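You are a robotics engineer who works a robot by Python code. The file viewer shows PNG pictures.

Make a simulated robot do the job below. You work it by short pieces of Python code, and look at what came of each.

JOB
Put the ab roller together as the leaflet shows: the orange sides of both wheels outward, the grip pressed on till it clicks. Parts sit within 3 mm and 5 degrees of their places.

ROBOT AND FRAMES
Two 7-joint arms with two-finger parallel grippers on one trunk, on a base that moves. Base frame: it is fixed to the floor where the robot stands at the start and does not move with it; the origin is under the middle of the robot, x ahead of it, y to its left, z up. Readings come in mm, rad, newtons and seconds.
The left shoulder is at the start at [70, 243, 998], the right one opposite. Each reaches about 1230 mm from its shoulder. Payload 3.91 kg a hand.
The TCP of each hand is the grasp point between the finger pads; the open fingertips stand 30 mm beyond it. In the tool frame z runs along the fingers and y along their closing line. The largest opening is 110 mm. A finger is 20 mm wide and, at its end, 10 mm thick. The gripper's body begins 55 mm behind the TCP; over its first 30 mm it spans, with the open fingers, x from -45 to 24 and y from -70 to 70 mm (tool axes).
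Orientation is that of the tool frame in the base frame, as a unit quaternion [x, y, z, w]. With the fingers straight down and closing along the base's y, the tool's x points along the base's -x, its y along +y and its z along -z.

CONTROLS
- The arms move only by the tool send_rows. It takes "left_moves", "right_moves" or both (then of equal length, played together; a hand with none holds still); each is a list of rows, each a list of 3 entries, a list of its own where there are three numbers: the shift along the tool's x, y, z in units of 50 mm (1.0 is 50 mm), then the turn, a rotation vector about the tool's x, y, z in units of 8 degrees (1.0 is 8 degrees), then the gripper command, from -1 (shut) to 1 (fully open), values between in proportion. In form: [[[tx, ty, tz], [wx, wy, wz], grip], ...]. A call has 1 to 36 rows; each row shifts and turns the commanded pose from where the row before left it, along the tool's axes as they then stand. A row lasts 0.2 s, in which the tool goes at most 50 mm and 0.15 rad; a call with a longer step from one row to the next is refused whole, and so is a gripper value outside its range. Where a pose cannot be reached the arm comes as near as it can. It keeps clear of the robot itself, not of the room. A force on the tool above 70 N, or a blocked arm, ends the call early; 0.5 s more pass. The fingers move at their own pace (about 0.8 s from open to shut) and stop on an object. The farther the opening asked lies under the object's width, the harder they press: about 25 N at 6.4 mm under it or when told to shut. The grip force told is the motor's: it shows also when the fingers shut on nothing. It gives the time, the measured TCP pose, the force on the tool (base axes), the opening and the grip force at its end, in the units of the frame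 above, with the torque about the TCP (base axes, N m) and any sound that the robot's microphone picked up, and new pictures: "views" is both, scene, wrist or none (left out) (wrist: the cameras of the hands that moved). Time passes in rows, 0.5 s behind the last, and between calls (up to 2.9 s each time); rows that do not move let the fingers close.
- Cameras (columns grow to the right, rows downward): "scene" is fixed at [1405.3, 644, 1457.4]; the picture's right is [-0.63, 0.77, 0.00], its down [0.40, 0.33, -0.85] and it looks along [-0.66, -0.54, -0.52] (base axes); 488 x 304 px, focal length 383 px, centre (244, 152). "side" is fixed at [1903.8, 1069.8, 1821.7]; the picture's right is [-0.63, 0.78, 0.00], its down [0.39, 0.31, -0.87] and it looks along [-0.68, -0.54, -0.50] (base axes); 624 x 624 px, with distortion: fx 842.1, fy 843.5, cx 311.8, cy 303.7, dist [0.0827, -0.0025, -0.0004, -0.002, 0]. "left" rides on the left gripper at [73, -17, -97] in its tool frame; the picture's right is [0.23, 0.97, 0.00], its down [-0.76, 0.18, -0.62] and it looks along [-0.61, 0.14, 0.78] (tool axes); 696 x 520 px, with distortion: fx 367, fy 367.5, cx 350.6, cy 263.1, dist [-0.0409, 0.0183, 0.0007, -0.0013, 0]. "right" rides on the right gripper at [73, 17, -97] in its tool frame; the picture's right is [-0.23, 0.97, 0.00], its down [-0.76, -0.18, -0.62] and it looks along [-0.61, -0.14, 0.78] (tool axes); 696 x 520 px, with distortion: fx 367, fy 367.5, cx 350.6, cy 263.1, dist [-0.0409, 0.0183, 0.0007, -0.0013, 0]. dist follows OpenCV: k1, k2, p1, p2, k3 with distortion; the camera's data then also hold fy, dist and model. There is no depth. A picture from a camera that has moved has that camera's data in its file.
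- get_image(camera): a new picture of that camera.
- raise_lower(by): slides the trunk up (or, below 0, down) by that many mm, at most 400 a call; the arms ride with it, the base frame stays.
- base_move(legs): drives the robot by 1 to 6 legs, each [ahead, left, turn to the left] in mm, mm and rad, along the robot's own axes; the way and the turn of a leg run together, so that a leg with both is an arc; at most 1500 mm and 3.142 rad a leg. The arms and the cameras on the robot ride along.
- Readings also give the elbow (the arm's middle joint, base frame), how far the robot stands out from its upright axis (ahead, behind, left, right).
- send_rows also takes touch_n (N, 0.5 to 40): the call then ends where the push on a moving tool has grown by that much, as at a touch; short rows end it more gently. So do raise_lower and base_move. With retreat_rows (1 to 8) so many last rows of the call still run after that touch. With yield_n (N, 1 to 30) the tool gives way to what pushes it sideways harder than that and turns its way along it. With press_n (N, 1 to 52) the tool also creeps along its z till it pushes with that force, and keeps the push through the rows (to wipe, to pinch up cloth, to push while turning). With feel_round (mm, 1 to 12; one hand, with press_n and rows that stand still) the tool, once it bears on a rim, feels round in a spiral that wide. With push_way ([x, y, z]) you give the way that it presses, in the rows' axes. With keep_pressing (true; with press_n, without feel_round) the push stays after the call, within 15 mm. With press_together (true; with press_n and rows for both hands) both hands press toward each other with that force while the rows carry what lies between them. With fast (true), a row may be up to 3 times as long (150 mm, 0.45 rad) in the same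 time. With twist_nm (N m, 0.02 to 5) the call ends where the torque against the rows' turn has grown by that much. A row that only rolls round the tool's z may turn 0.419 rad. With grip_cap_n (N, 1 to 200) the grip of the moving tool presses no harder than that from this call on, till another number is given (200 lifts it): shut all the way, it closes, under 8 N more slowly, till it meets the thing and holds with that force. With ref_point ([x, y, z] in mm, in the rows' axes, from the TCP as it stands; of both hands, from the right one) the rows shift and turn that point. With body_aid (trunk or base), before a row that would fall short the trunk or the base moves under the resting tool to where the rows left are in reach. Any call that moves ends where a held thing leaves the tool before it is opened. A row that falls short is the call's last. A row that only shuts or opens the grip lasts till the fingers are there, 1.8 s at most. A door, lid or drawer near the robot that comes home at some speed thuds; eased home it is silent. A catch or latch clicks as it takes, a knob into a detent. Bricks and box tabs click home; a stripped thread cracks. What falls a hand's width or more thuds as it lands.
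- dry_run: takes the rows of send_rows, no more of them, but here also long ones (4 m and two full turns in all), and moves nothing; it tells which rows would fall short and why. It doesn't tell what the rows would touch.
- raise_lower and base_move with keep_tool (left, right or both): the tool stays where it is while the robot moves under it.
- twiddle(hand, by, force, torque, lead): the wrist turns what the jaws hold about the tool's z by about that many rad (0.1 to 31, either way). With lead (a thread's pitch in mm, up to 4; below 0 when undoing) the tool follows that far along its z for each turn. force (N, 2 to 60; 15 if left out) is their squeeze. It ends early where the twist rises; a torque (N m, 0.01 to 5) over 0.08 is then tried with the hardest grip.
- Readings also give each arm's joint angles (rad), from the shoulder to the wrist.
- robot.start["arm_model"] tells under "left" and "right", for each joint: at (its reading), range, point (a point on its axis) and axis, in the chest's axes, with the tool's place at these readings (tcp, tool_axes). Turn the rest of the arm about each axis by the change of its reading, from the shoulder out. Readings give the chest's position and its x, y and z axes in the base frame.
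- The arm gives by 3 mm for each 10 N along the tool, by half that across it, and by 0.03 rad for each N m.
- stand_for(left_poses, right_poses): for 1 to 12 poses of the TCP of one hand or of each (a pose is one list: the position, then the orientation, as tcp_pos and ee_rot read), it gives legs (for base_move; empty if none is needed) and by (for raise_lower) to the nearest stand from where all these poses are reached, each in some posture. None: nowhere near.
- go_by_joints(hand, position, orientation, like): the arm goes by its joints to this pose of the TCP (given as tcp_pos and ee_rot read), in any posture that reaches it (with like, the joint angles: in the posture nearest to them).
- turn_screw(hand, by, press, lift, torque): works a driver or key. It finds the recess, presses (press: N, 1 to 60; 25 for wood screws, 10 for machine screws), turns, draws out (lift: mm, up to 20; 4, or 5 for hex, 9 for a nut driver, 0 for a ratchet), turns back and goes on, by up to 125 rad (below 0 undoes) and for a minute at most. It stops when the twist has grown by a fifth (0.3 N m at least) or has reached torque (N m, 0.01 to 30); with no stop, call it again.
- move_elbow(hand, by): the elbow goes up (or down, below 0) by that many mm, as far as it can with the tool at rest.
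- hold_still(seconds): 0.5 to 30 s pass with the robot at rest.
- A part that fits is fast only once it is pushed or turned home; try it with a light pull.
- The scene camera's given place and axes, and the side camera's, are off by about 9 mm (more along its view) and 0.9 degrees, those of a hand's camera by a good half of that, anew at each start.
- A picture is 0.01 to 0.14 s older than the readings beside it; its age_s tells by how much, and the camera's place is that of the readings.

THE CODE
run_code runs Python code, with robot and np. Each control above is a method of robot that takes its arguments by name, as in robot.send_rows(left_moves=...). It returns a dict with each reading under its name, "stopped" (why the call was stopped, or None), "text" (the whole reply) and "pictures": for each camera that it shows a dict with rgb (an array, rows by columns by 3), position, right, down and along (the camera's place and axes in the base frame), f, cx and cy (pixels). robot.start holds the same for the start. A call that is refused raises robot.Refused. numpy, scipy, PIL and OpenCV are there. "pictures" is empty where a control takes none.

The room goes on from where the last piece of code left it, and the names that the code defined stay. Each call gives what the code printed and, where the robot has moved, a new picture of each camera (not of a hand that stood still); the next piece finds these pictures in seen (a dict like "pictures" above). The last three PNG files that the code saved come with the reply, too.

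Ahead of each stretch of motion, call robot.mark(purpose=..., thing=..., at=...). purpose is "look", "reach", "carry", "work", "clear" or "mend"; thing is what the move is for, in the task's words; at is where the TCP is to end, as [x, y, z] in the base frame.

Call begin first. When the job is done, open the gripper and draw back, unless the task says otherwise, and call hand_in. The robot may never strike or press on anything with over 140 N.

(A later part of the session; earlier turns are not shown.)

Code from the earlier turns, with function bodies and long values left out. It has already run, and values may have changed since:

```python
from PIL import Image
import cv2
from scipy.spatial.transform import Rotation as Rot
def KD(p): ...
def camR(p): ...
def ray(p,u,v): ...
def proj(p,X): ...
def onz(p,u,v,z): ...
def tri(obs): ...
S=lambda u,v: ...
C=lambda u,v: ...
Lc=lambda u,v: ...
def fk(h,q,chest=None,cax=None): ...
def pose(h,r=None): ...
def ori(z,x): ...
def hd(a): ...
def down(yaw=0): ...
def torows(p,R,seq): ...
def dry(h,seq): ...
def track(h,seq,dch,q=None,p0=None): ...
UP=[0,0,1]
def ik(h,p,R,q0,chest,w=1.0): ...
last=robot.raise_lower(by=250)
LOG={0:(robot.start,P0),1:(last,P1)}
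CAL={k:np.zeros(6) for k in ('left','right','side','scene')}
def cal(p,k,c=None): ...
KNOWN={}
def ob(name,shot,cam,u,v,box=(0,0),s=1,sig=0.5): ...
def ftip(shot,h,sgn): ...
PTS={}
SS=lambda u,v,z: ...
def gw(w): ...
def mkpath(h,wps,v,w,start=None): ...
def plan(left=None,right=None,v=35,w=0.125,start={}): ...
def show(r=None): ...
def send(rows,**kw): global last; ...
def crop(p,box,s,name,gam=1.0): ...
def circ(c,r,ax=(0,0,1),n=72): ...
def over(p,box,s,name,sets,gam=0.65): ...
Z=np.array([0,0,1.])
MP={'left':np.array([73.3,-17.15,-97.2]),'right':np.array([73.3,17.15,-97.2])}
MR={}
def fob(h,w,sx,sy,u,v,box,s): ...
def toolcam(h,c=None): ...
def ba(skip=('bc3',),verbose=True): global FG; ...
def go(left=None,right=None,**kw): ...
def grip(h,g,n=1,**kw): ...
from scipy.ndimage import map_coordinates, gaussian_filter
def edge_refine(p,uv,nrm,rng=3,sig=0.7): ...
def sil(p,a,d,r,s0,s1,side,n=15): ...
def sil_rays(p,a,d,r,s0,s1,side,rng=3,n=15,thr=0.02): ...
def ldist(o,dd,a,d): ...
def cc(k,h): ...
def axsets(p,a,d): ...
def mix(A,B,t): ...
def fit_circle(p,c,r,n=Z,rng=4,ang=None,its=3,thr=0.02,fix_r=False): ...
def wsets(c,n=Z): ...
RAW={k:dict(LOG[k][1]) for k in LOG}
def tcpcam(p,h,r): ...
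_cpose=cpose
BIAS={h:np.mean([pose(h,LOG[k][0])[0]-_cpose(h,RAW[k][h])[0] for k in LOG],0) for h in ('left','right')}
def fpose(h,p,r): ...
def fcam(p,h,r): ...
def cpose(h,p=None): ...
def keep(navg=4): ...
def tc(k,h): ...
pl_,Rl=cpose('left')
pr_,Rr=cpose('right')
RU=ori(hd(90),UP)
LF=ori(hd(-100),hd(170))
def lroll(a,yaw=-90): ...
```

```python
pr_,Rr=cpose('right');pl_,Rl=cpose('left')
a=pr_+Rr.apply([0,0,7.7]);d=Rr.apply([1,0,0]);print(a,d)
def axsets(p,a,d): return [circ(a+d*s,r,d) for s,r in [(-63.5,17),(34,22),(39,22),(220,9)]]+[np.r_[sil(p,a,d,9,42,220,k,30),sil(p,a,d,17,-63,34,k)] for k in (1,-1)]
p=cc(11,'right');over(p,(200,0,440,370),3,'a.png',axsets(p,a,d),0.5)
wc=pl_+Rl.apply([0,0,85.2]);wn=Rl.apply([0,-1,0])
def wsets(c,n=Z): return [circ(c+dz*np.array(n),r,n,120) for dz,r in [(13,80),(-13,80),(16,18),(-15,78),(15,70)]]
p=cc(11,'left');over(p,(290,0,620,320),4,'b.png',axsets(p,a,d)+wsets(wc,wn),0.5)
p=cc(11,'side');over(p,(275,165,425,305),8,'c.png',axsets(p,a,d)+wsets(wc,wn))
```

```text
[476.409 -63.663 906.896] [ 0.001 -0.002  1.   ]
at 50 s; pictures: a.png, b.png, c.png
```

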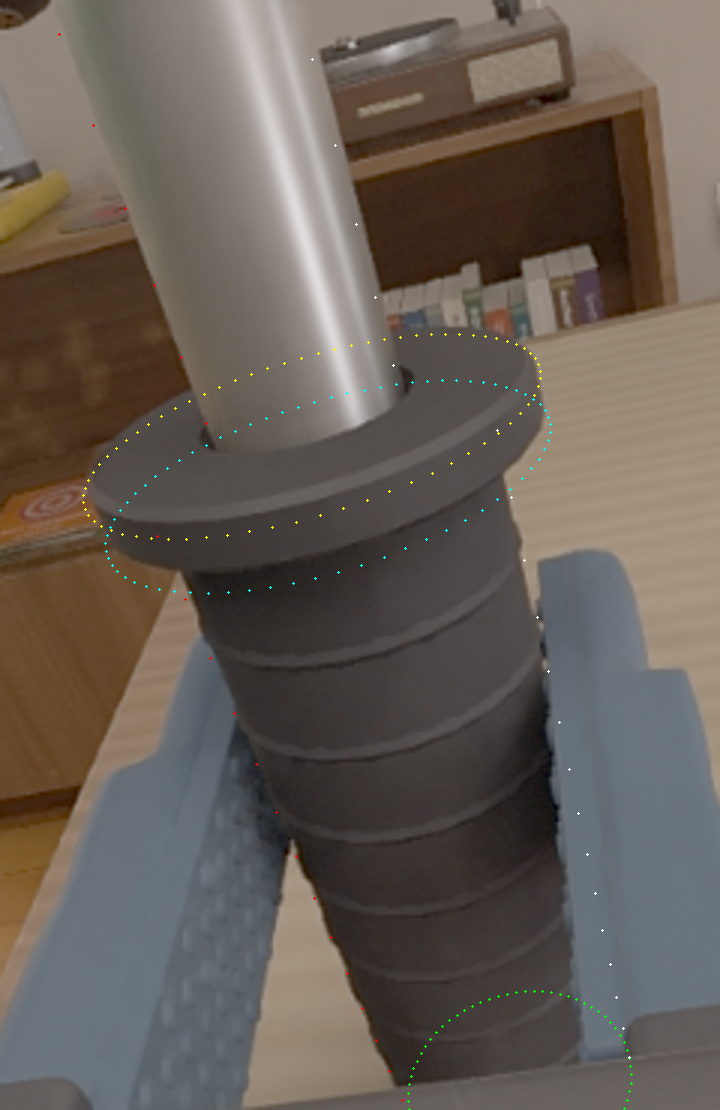

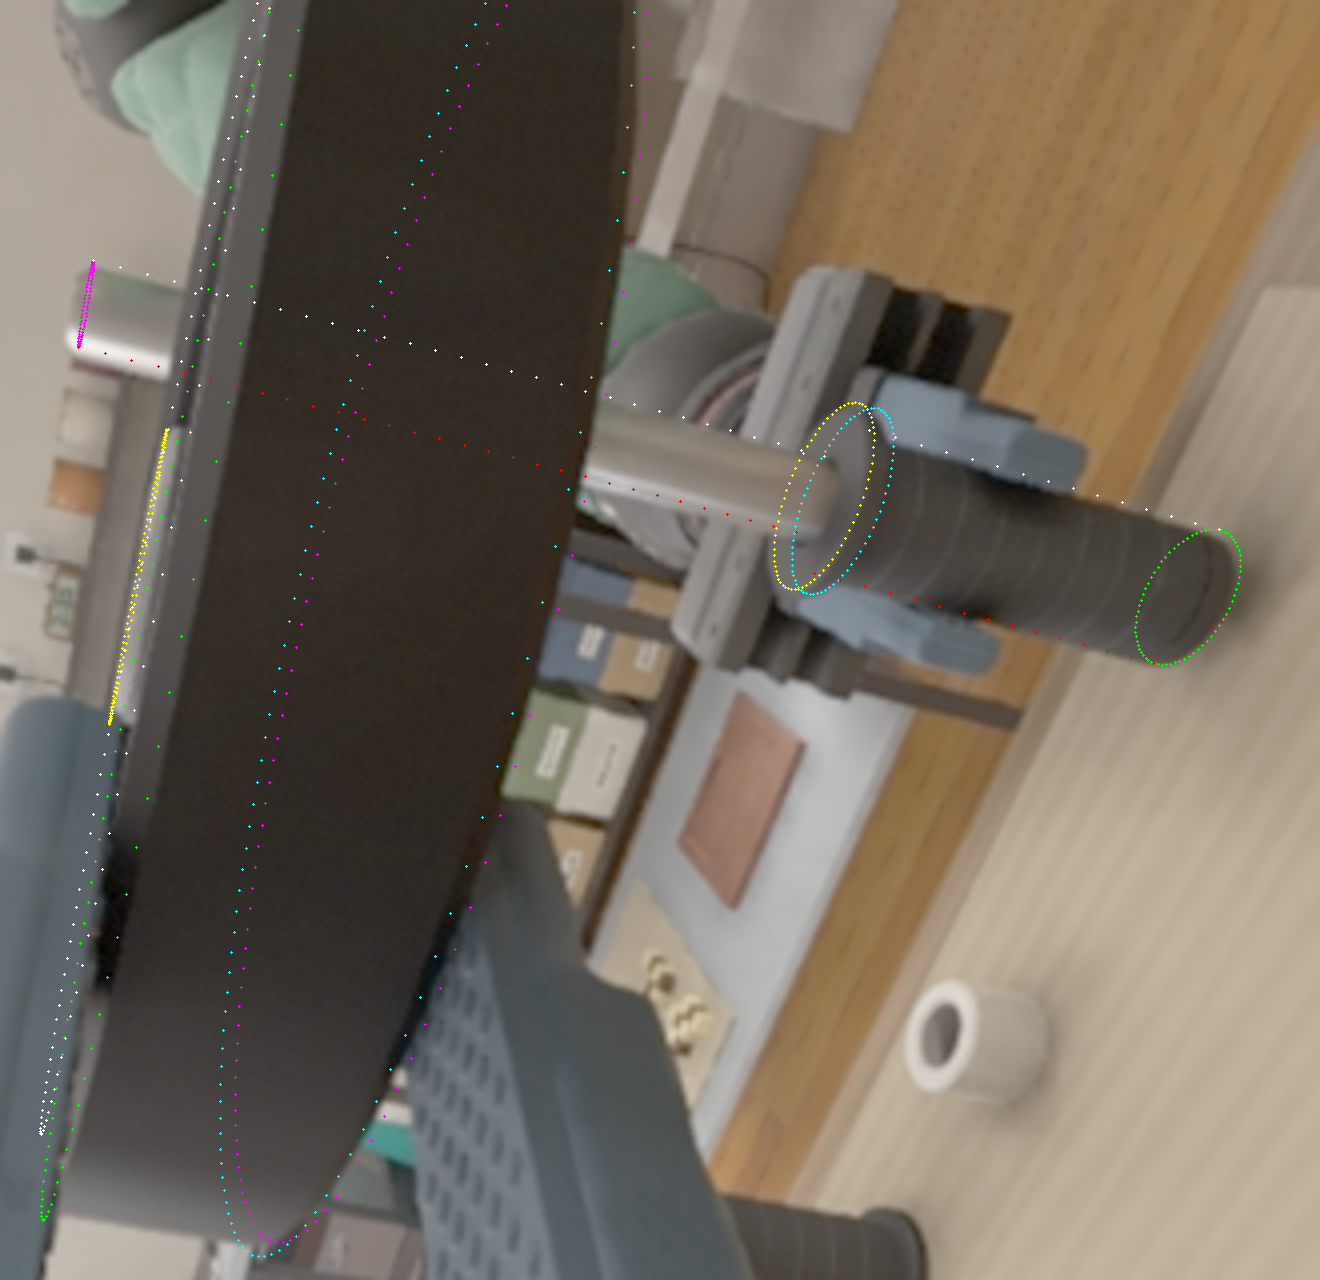

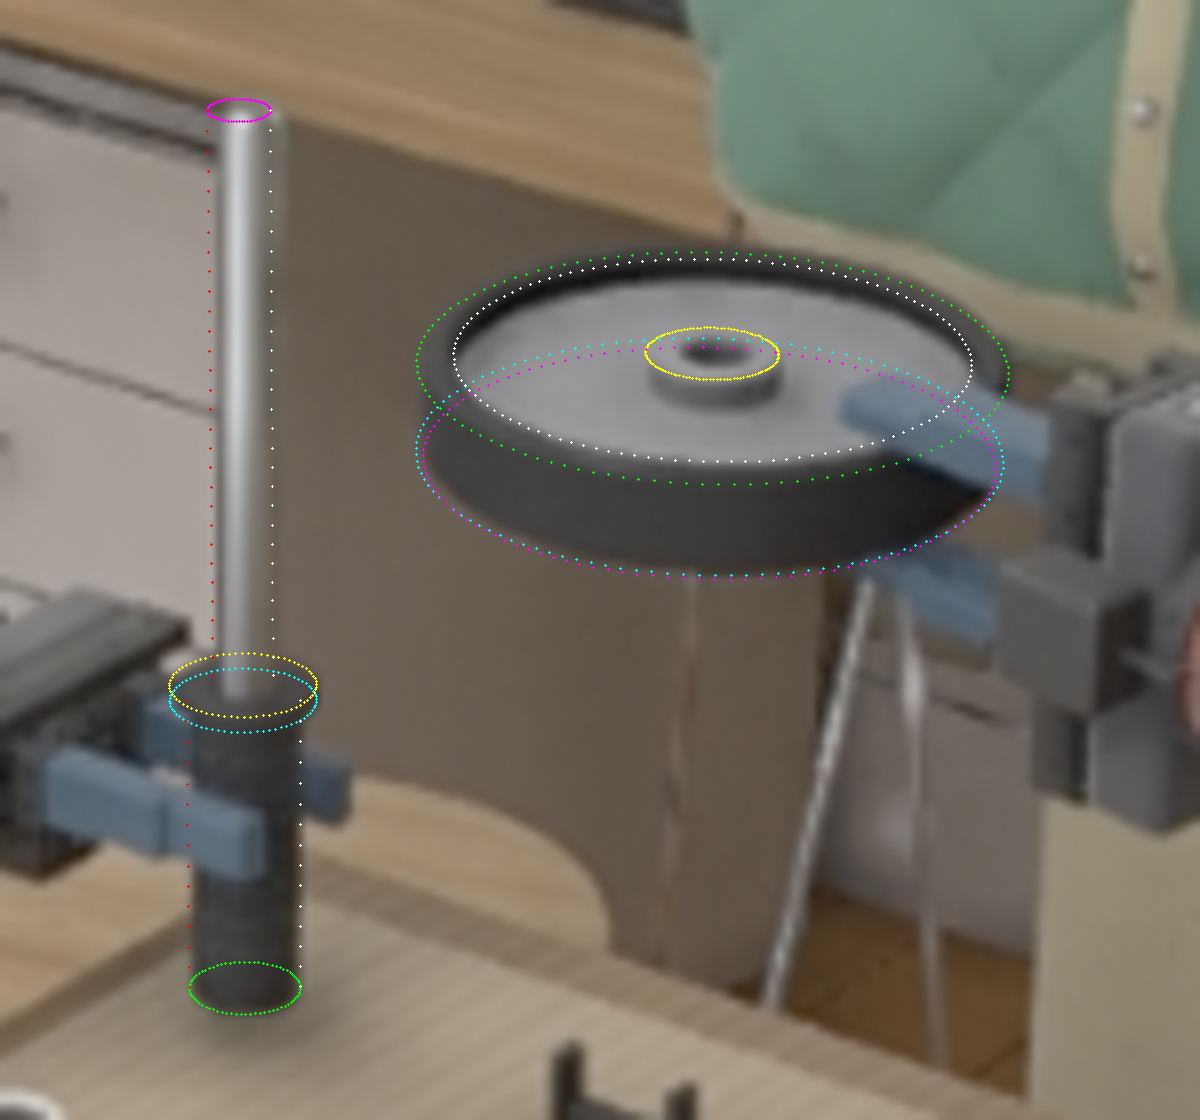

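```python
def strip(p,a,d,s0,s1,half=30,res=0.25):
    v=p['position']-a;v=v-d*(v@d);v/=np.linalg.norm(v);w=np.cross(d,v)
    t=np.arange(-half,half+.001,res);s=np.arange(s1,s0,-1.)
    X=a+s[:,None,None]*d+t[None,:,None]*w;uv=proj(p,X.reshape(-1,3))
    img=np.stack([map_coordinates(p['rgb'][...,c].astype(float),[uv[:,1],uv[:,0]],order=3,cval=0) for c in range(3)],-1).reshape(len(s),len(t),3)
    return img,t,s,w
def strips(k,a,d,cams,name,s0=-70,s1=235,half=25,marks=(-9,9)):
    out=[]
    for h in cams:
        img,t,s,w=strip(cc(k,h),a,d,s0,s1,half,0.125);print(h,'right of strip =',w)
        img=(255*np.clip(img/255,0,1)**0.55).astype(np.uint8);img=np.repeat(img,3,0)
        for m in marks: img[::9,np.argmin(abs(t-m))]=(0,255,0)
        for i,x in enumerate(s):
            if x%10==0: img[i*3,:(24 if x%50==0 else 10)]=(255,255,0)
        out.append(img)
    Image.fromarray(np.concatenate(out,1)).save(name)
d1=np.array([0.008,0.022,1]);d1/=np.linalg.norm(d1)
strips(11,a+[0.3,0.3,0],d1,('left','side','scene','right'),'a.png',marks=(-17,-9,9,17))
```

```text
left right of strip = [-0.998 -0.055  0.009]
side right of strip = [-0.62   0.784 -0.012]
scene right of strip = [-0.604  0.797 -0.013]
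right right of strip = [ 0.977  0.211 -0.012]
at 50 s; pictures: a.png
```

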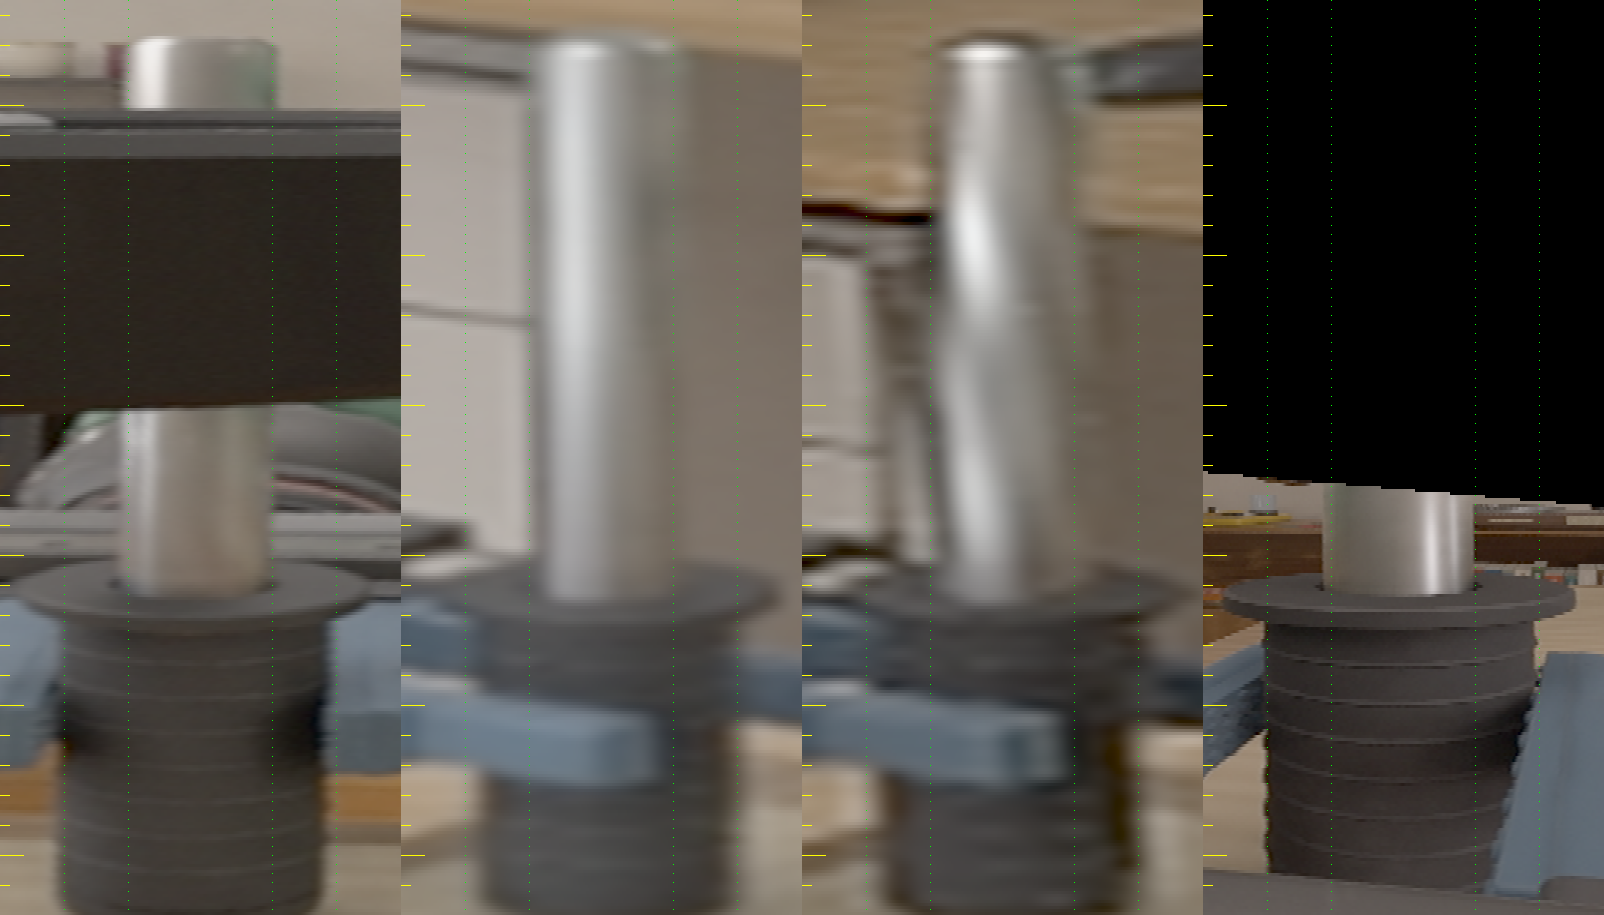

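```python
dax=np.array([0.002,0.0215,1]);dax/=np.linalg.norm(dax)
Rn=Rot.from_rotvec(np.cross(dax,Z))*Rr
go(right=[(pr_+[0,0,-7],Rn,None,2),(pr_+[0,0,-13.5],Rn,None,4)],v=3,touch_n=6,hold=2)
k=keep()
p2,R2=cpose('right');a=p2+R2.apply([0,0,8.2])+[0.8,0,0];print(a)
strips(k,a,Z,('left','side','scene','right'),'a.png',marks=(-17,-9.5,9.5,17))
```

```text
rows 12
t 51.9 stopped stopped in row 8 (right hand): the force on the tool changed by as much as was asked; the commanded pose now lies on the row's line, as far along as the tool got chest [-9.2, 1.1, 1246.3]
left [ 512.2  200.5 1089.3] [-0.06  -0.704  0.705  0.061] [ 0.6 -0.1 -1.7] [ 0.15 -0.04  0.01] 30.0 25.0 [ 0.419  1.169 -0.609  2.222 -0.459  0.916 -3.011] [ 190.   732.  1048.4]
right [477.9 -69.9 897.1] [-0.495 -0.496 -0.503  0.505] [ 0.   0.3 -1.7] [-0.01 -0.01 -0.03] 33.7 24.8 [ 1.246  1.009 -2.03   2.18  -2.62  -0.522  0.394] [ 366.8 -681.5 1132.5]
   right joints allow a turn about the tool's z of [2.967, -3.491]
   stopped in row 8 (right hand) the force on the tool changed by as much as was asked; the commanded pose now lies on the row's line, as far along as the tool got
  true right [477.83  -69.706 897.485] err [1.393 1.656 4.102] [-5.491  1.644 -0.965]
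shot 12
[478.608 -61.508 897.63 ]
left right of strip = [-0.999 -0.054  0.   ]
side right of strip = [-0.625  0.781  0.   ]
scene right of strip = [-0.609  0.793  0.   ]
right right of strip = [ 0.977  0.211 -0.   ]
at 52 s; pictures: scene, right, side, a.png
```

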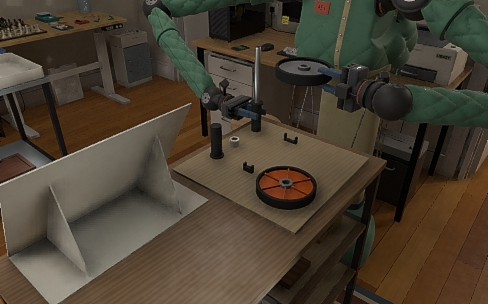

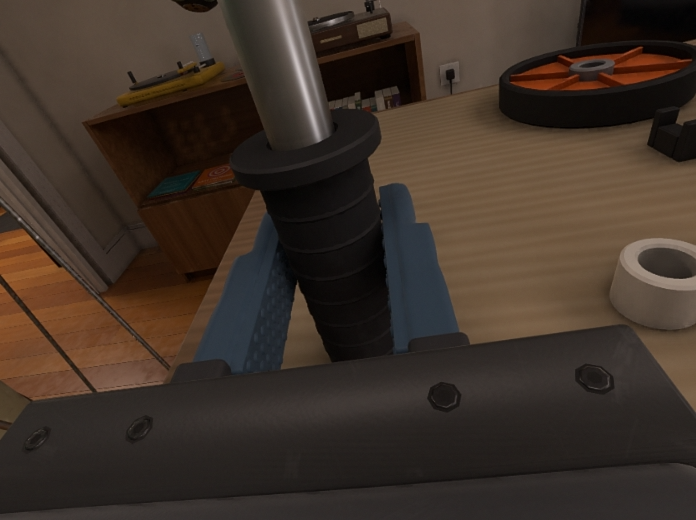

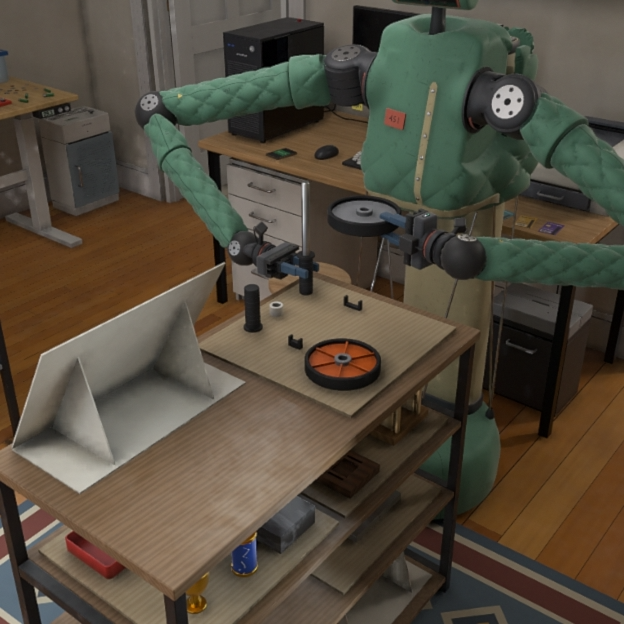

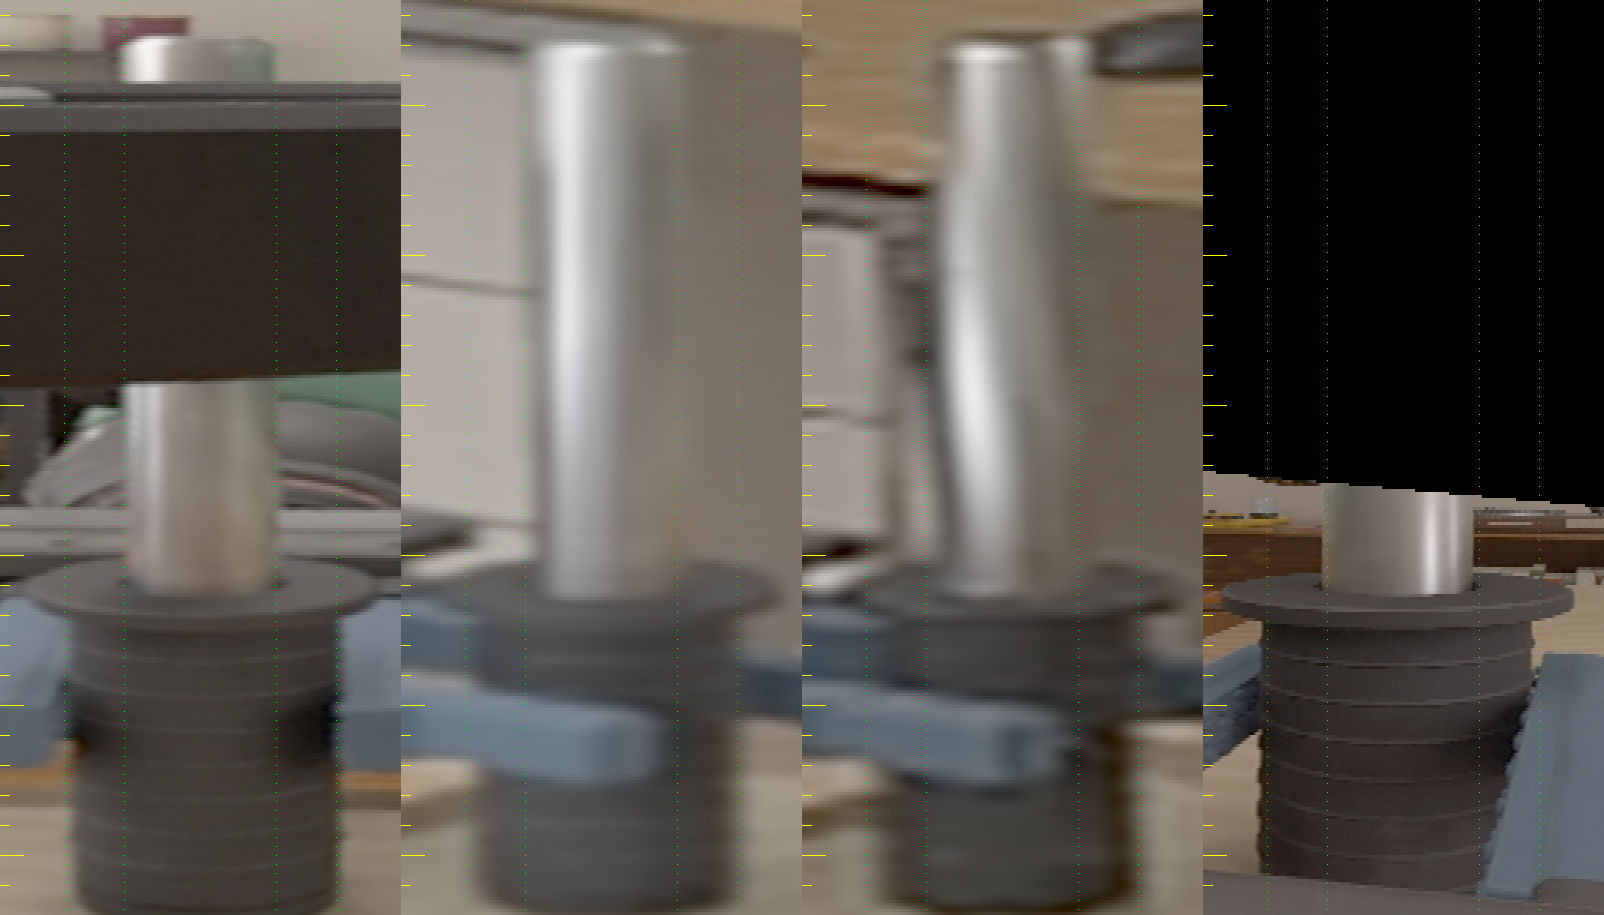

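```python
WC=np.array([-0.1,0,85.0]);TIP=np.array([479.0,-61.1,1119])
tg=TIP+[0,0,25]-LF.apply(WC);print(tg)
robot.mark(purpose='carry',thing='first wheel',at=[float(tg[0]),float(tg[1]),953])
p2,R2=cpose('right')
go(left=[([506,140,1143],LF),(tg+[2,20,3],LF),(tg,LF,None,2)],right=[(p2+[0,0,-1.2],R2)],v=28,hold=2)
k=keep()
def hubstrip(k,a,cams=('left','side','scene'),s0=-60,s1=70,marks=(-18,-9.5,9.5,18),half=25,name='a.png'):
    out=[]
    for h in cams:
        img,t,s,w=strip(cc(k,h),a,Z,s0,s1,half,0.1);print(h,'right of strip =',w,'centre px',len(t)*(len(out)+.5))
        img=(255*np.clip(img/255,0,1)**0.55).astype(np.uint8);img=cv2.resize(img,None,fx=1,fy=7,interpolation=cv2.INTER_CUBIC)
        for m in marks: img[::7,np.argmin(abs(t-m))]=(0,255,0)
        for i,x in enumerate(s):
            if x%10==0: img[i*7+3,:(24 if x%50==0 else 10)]=(255,255,0)
        out.append(img)
    Image.fromarray(np.concatenate(out,1)).save(name)
hubstrip(k,TIP)
```

```text
[ 493.662   22.626 1144.   ]
rows 14
t 55.5 stopped None chest [-8.1, -0.6, 1247.8]
left [ 492.6   23.2 1144.8] [ 0.06   0.705 -0.704 -0.062] [ 0.3  1.1 -2.5] [ 0.14 -0.03 -0.01] 30.0 24.9 [ 0.661  0.846 -0.78   2.337 -0.935  0.672 -2.487] [325.6 631.  964. ]
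right [477.1 -71.2 897.1] [-0.494 -0.495 -0.504  0.507] [-0.8  0.7  2.6] [0.01 0.02 0.03] 33.7 24.7 [ 1.244  1.009 -2.028  2.178 -2.62  -0.525  0.393] [ 365.4 -681.6 1131. ]
   left_mean force [0.13, 0.08, -1.69]
   right_mean force [-1.1, 0.98, 2.81]
   left joints allow a turn about the tool's z of [0.698, -6.283]
   right joints allow a turn about the tool's z of [2.967, -3.491]
  true left [ 493.074   23.302 1144.882] err [-0.588  0.676  0.882] [0.693 1.54  1.667]
  true right [477.784 -70.747 896.91 ] err [-0.046 -1.04   0.625] [3.899 0.637 1.609]
shot 13
left right of strip = [-0.979 -0.202  0.   ] centre px 250.5
side right of strip = [-0.625  0.781  0.   ] centre px 751.5
scene right of strip = [-0.609  0.793  0.   ] centre px 1252.5
at 55 s; pictures: scene, right, left, side, a.png
```

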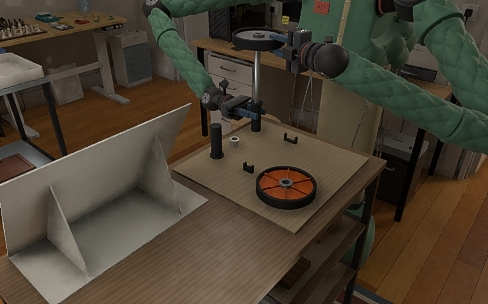

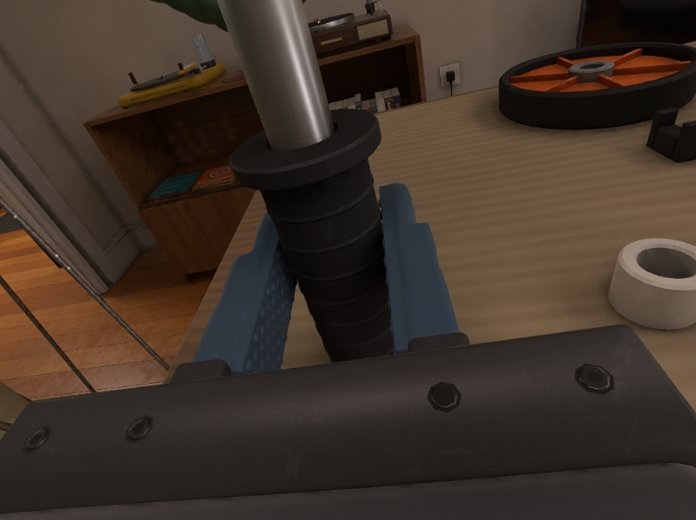

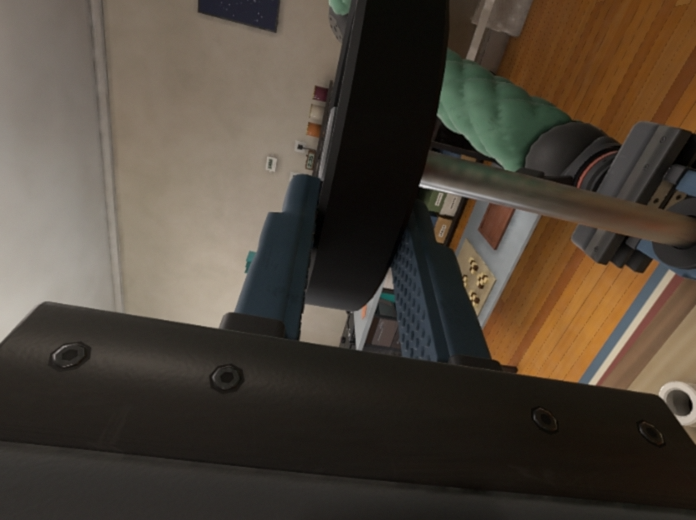

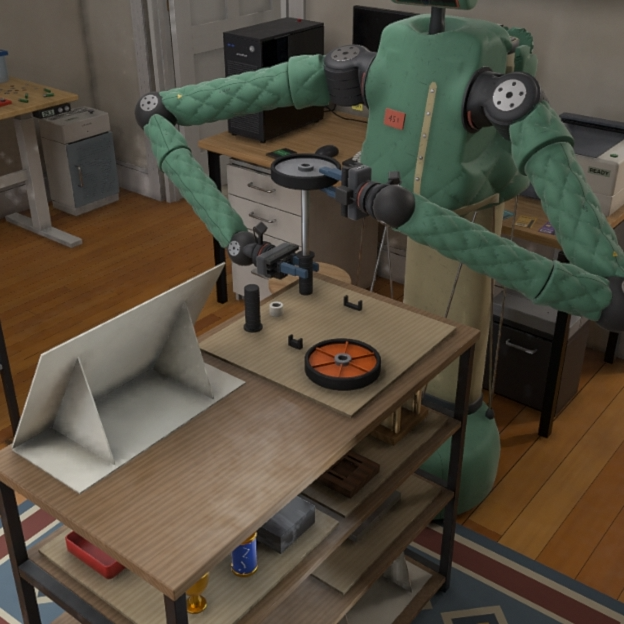

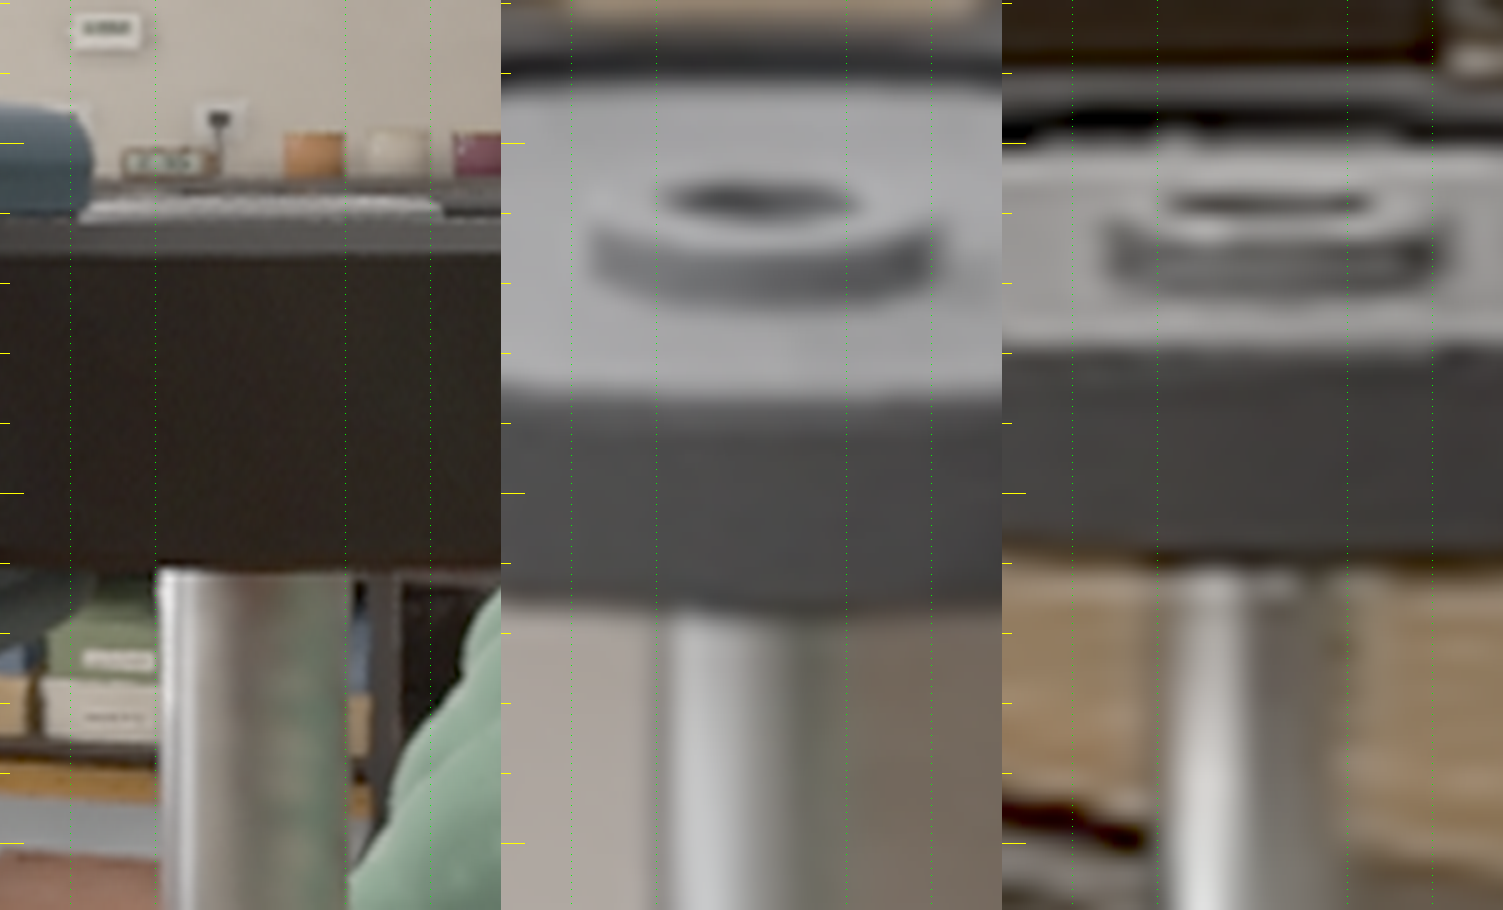

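```python
p,R=cpose('left');q=p+[1.1,-1.8,0]
go(left=[(q+[0,0,-5],R,None,2),(q+[0,0,-16],R,None,4),(q+[0,0,-48],R)],v=5,touch_n=3)
k=keep();hubstrip(k,TIP,s0=-110,s1=20)
```

```text
rows 16
t 59.0 stopped None chest [-8.2, -0.7, 1247.8]
left [ 495.7   22.  1095.2] [ 0.06   0.705 -0.704 -0.061] [-0.2 -0.2 -2. ] [ 0.13 -0.01  0.01] 30.0 25.3 [ 0.572  0.831 -0.785  2.304 -0.948  0.698 -2.583] [297.6 624.4 939.8]
right [477.3 -71.4 897.1] [-0.494 -0.495 -0.505  0.506] [0.  0.6 3. ] [-0.05  0.04 -0.02] 33.7 25.1 [ 1.246  1.009 -2.028  2.178 -2.62  -0.524  0.393] [ 365.4 -681.6 1131. ]
   left joints allow a turn about the tool's z of [0.698, -6.283]
  true left [ 495.88    21.897 1095.313] err [ 1.706  0.395 -1.569] [ 0.744 -0.643  0.631]
shot 14
left right of strip = [-0.982 -0.19   0.   ] centre px 250.5
side right of strip = [-0.625  0.781  0.   ] centre px 751.5
scene right of strip = [-0.609  0.793  0.   ] centre px 1252.5
at 59 s; pictures: scene, left, side, a.png
```

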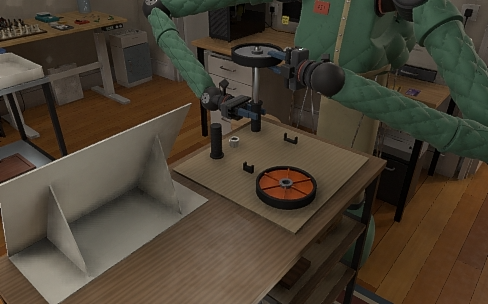

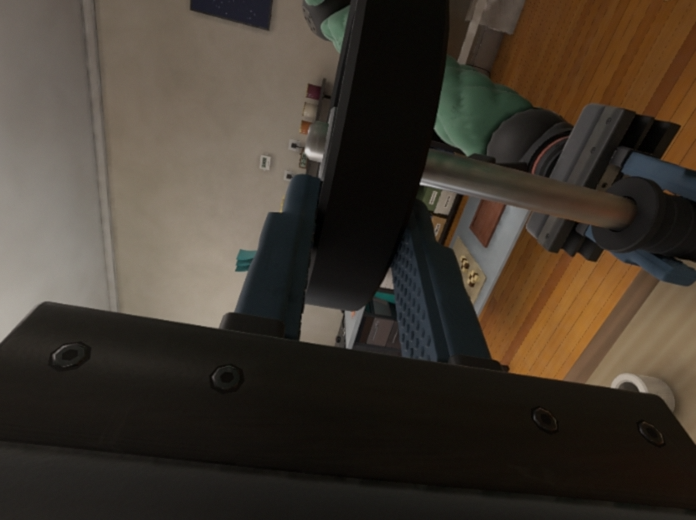

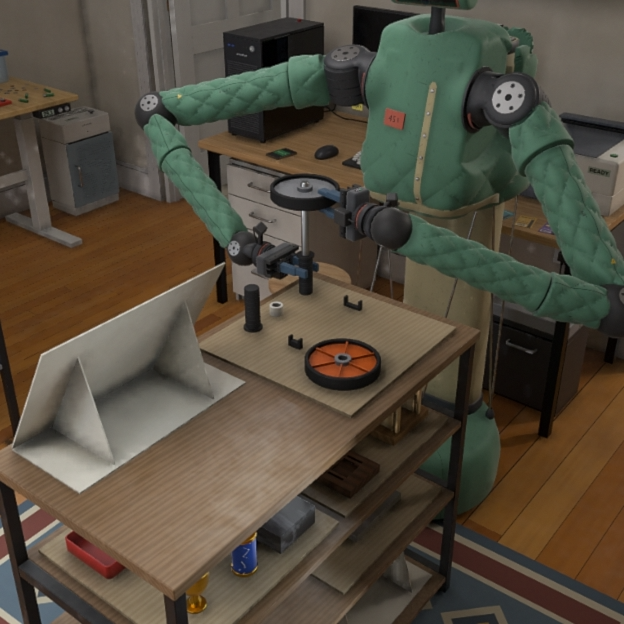

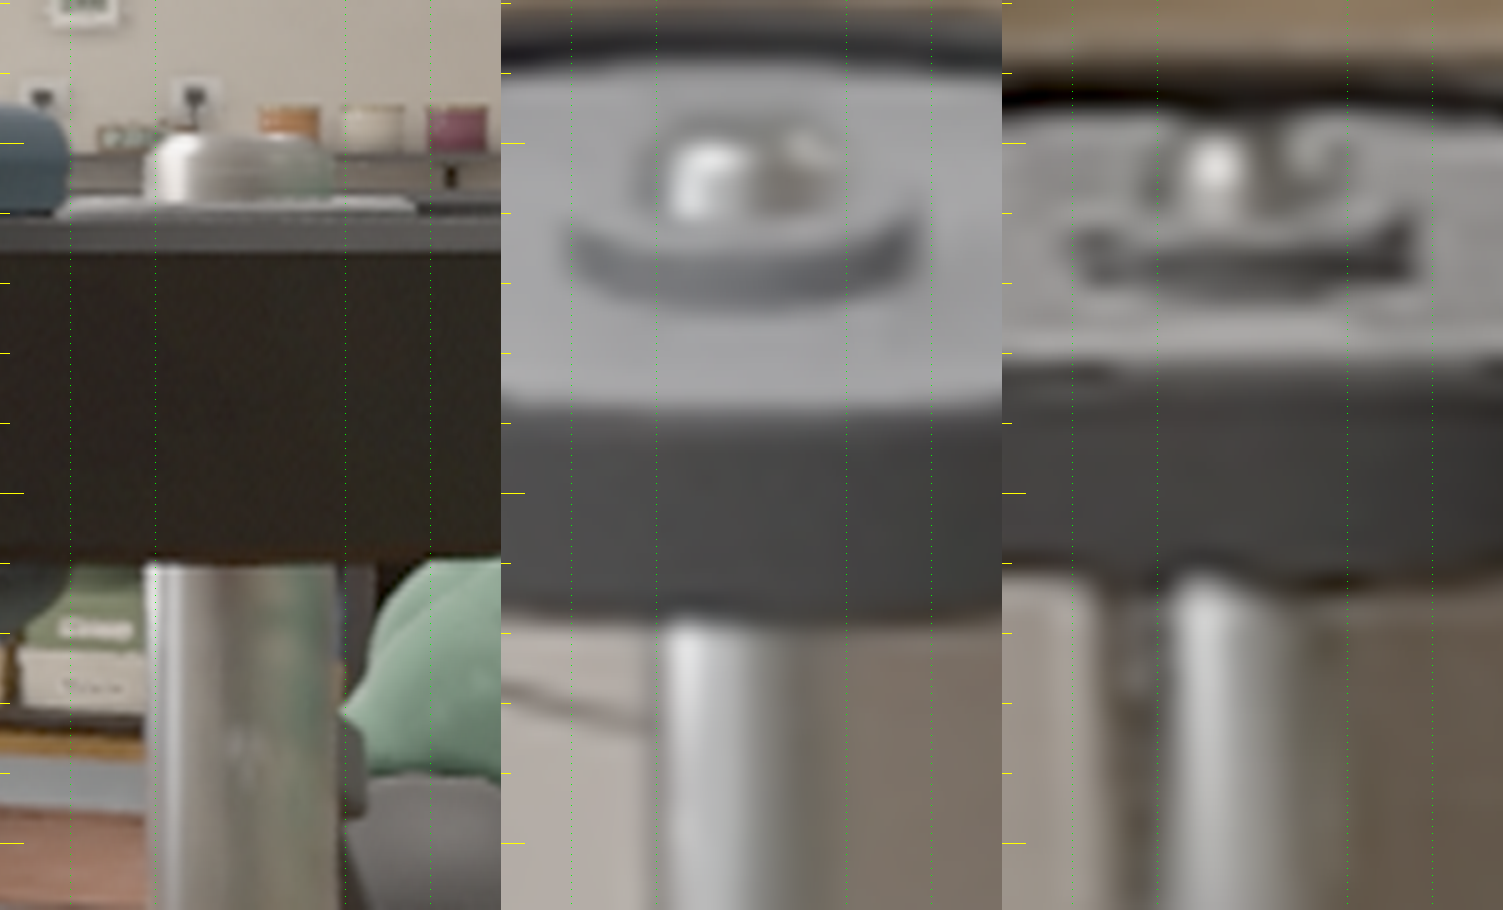

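```python
p,R=cpose('left')
r=go(left=[([p[0]-1.5,p[1]-0.4,1005],R)],v=16)
if r and not r['stopped']:
    p,R=cpose('left')
    go(left=[([493.6,21.3,962],R),([493.6,21.3,949],R,None,4)],v=5,touch_n=4)
k=keep();hubstrip(k,TIP,s0=-250,s1=-120)
```

```text
rows 9
t 61.2 stopped None chest [-8.4, -0.7, 1247.7]
left [ 493.5   21.  1005.6] [-0.06  -0.704  0.705  0.061] [-0.4  0.2 -1.7] [0.16 0.01 0.01] 30.0 25.3 [ 0.436  0.812 -0.803  2.231 -0.941  0.738 -2.772] [261.  617.  903.4]
right [477.2 -71.6 897.1] [-0.493 -0.495 -0.505  0.506] [-1.6  0.3  3.3] [ 0.   -0.03 -0.03] 33.7 25.4 [ 1.244  1.009 -2.028  2.178 -2.621 -0.525  0.391] [ 365.4 -681.6 1131. ]
   left joints allow a turn about the tool's z of [0.349, -6.283]
  true left [ 493.621   21.088 1005.755] err [-0.759 -0.409  0.755] [-2.095  0.234 -0.263]
rows 16
t 64.8 stopped stopped in row 15 (left hand): the force on the tool changed by as much as was asked; the commanded pose now lies on the row's line, as far along as the tool got chest [-8.3, -0.9, 1248.0]
left [493.9  21.7 952.5] [-0.06  -0.704  0.705  0.063] [-0.9  1.3 -0.4] [ 0.1   0.   -0.03] 30.0 25.2 [ 0.342  0.77  -0.775  2.168 -0.963  0.798 -2.855] [230.2 600.9 875.1]
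right [479.3 -72.1 896.7] [-0.494 -0.494 -0.505  0.506] [-0.4 -0.7 -1.7] [ 0.05 -0.02 -0.04] 33.7 24.8 [ 1.244  1.009 -2.028  2.178 -2.62  -0.525  0.393] [ 363.2 -683.9 1130. ]
   left joints allow a turn about the tool's z of [0.349, -6.283]
   stopped in row 15 (left hand) the force on the tool changed by as much as was asked; the commanded pose now lies on the row's line, as far along as the tool got
  true left [494.09   21.371 952.709] err [0.49  0.071 3.709] [-0.899  1.492 -1.16 ]
shot 15
left right of strip = [-0.98  -0.199  0.   ] centre px 250.5
side right of strip = [-0.625  0.781  0.   ] centre px 751.5
scene right of strip = [-0.609  0.793  0.   ] centre px 1252.5
at 65 s; pictures: scene, left, side, a.png
```

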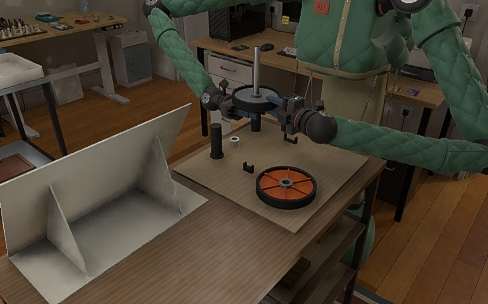

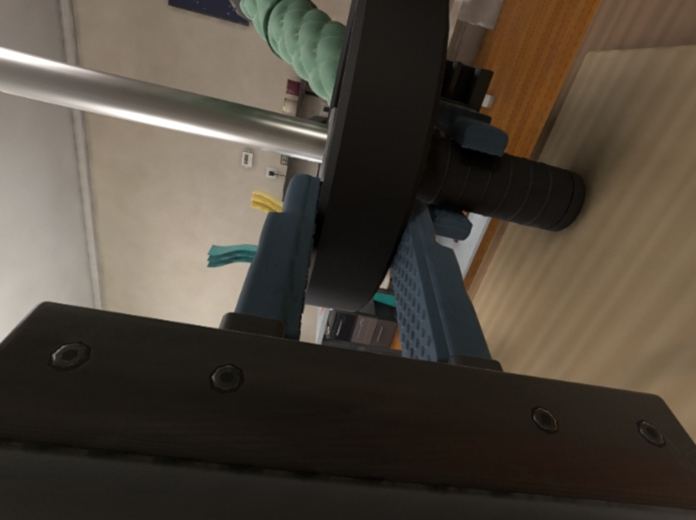

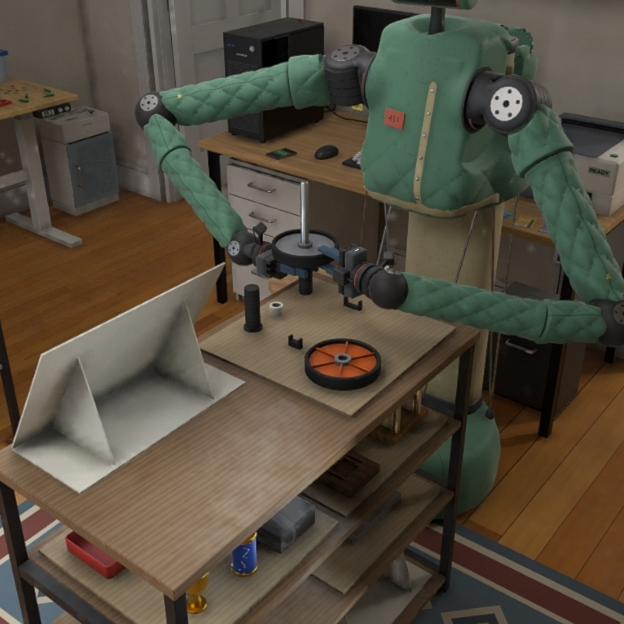

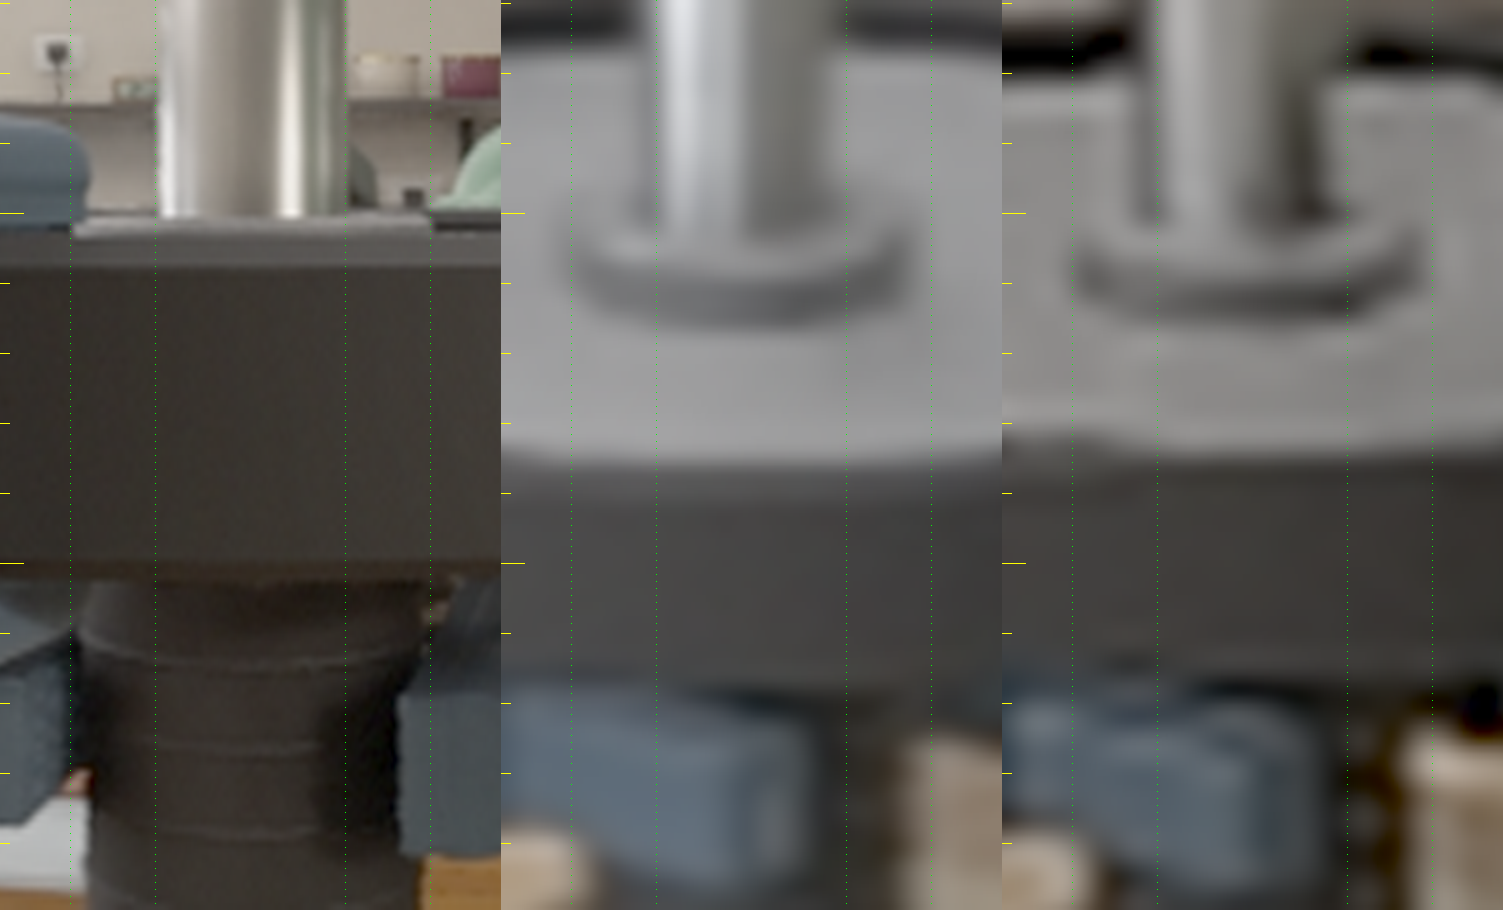

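```python
SP=PTS['sp'].copy()
for kk,h in ((6,'right'),(3,'right'),(2,'right'),(11,'left'),(12,'right')):
    print(kk,h,fit_circle(cc(kk,h),SP-Z*0.8,9.8,rng=3))
def incl(az,th): return ori(hd(az)*np.sin(np.radians(th))-Z*np.cos(np.radians(th)),Z)
LS=incl(-100,52)
gS=np.array([SP[0],SP[1],851.5])-LS.apply([0,0,15]);print(gS)
robot.mark(purpose='clear',thing='first wheel',at=[503,72,953])
grip('left',gw(52))
robot.mark(purpose='reach',thing='spacer',at=gS.tolist())
p,R=cpose('left')
go(left=[(p-R.apply([0,0,48]),R,None,2.5),([560,75,955],mix(R,LS,.55)),(gS-LS.apply([0,0,55]),LS,gw(56))])
k=keep()
```

```text
6 right (array([602.106, -50.315, 856.834]), np.float64(9.65), np.float64(0.07), 90)
3 right (array([602.214, -50.139, 856.834]), np.float64(9.63), np.float64(0.07), 90)
2 right (array([601.763, -49.626, 856.834]), np.float64(9.56), np.float64(0.11), 90)
11 left (array([602.488, -51.436, 856.834]), np.float64(9.11), np.float64(0.16), 90)
12 right (array([600.304, -51.518, 856.834]), np.float64(9.5), np.float64(0.07), 69)
[603.91  -38.935 860.735]
t 65.4 stopped None chest [-8.2, -1.1, 1248.0]
left [494.8  20.2 951.3] [ 0.062  0.704 -0.704 -0.063] [-0.6  0.   0.1] [ 0.01 -0.01  0.02] 51.7 0.1 [ 0.344  0.77  -0.777  2.168 -0.967  0.798 -2.855] [232.9 597.9 874.5]
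right [479.2 -72.1 896.6] [-0.494 -0.496 -0.504  0.505] [-0.4 -0.9 -2.2] [-0.07 -0.01  0.04] 33.7 24.7 [ 1.246  1.009 -2.03   2.18  -2.621 -0.524  0.393] [ 367.6 -682.  1129.7]
   left_mean force [-0.58, 0.33, -0.3]
   right_mean force [0.43, -0.72, -2.45]
   left joints allow a turn about the tool's z of [0.349, -6.283]
rows 19
t 69.6 stopped None chest [-7.1, -0.2, 1248.0]
left [610.2   5.6 896. ] [-0.577  0.69  -0.282 -0.333] [0.6 0.7 0.6] [-0.01 -0.01  0.  ] 54.7 0.0 [ 0.874  0.759 -1.199  2.    -1.466  0.937 -0.803] [396.  589.8 991. ]
right [479.2 -71.8 896.6] [-0.494 -0.496 -0.505  0.506] [ 0.7  0.4 -2.9] [-0.01 -0.02 -0.01] 33.7 24.1 [ 1.246  1.011 -2.028  2.182 -2.621 -0.522  0.391] [ 362.9 -682.6 1129.8]
   left joints allow a turn about the tool's z of [2.094, -3.84]
  true left [610.001   5.321 896.166] err [-1.435  1.573  1.57 ] [ 3.216 -4.568 -2.099]
shot 16
at 70 s; pictures: scene, right, left, side
```

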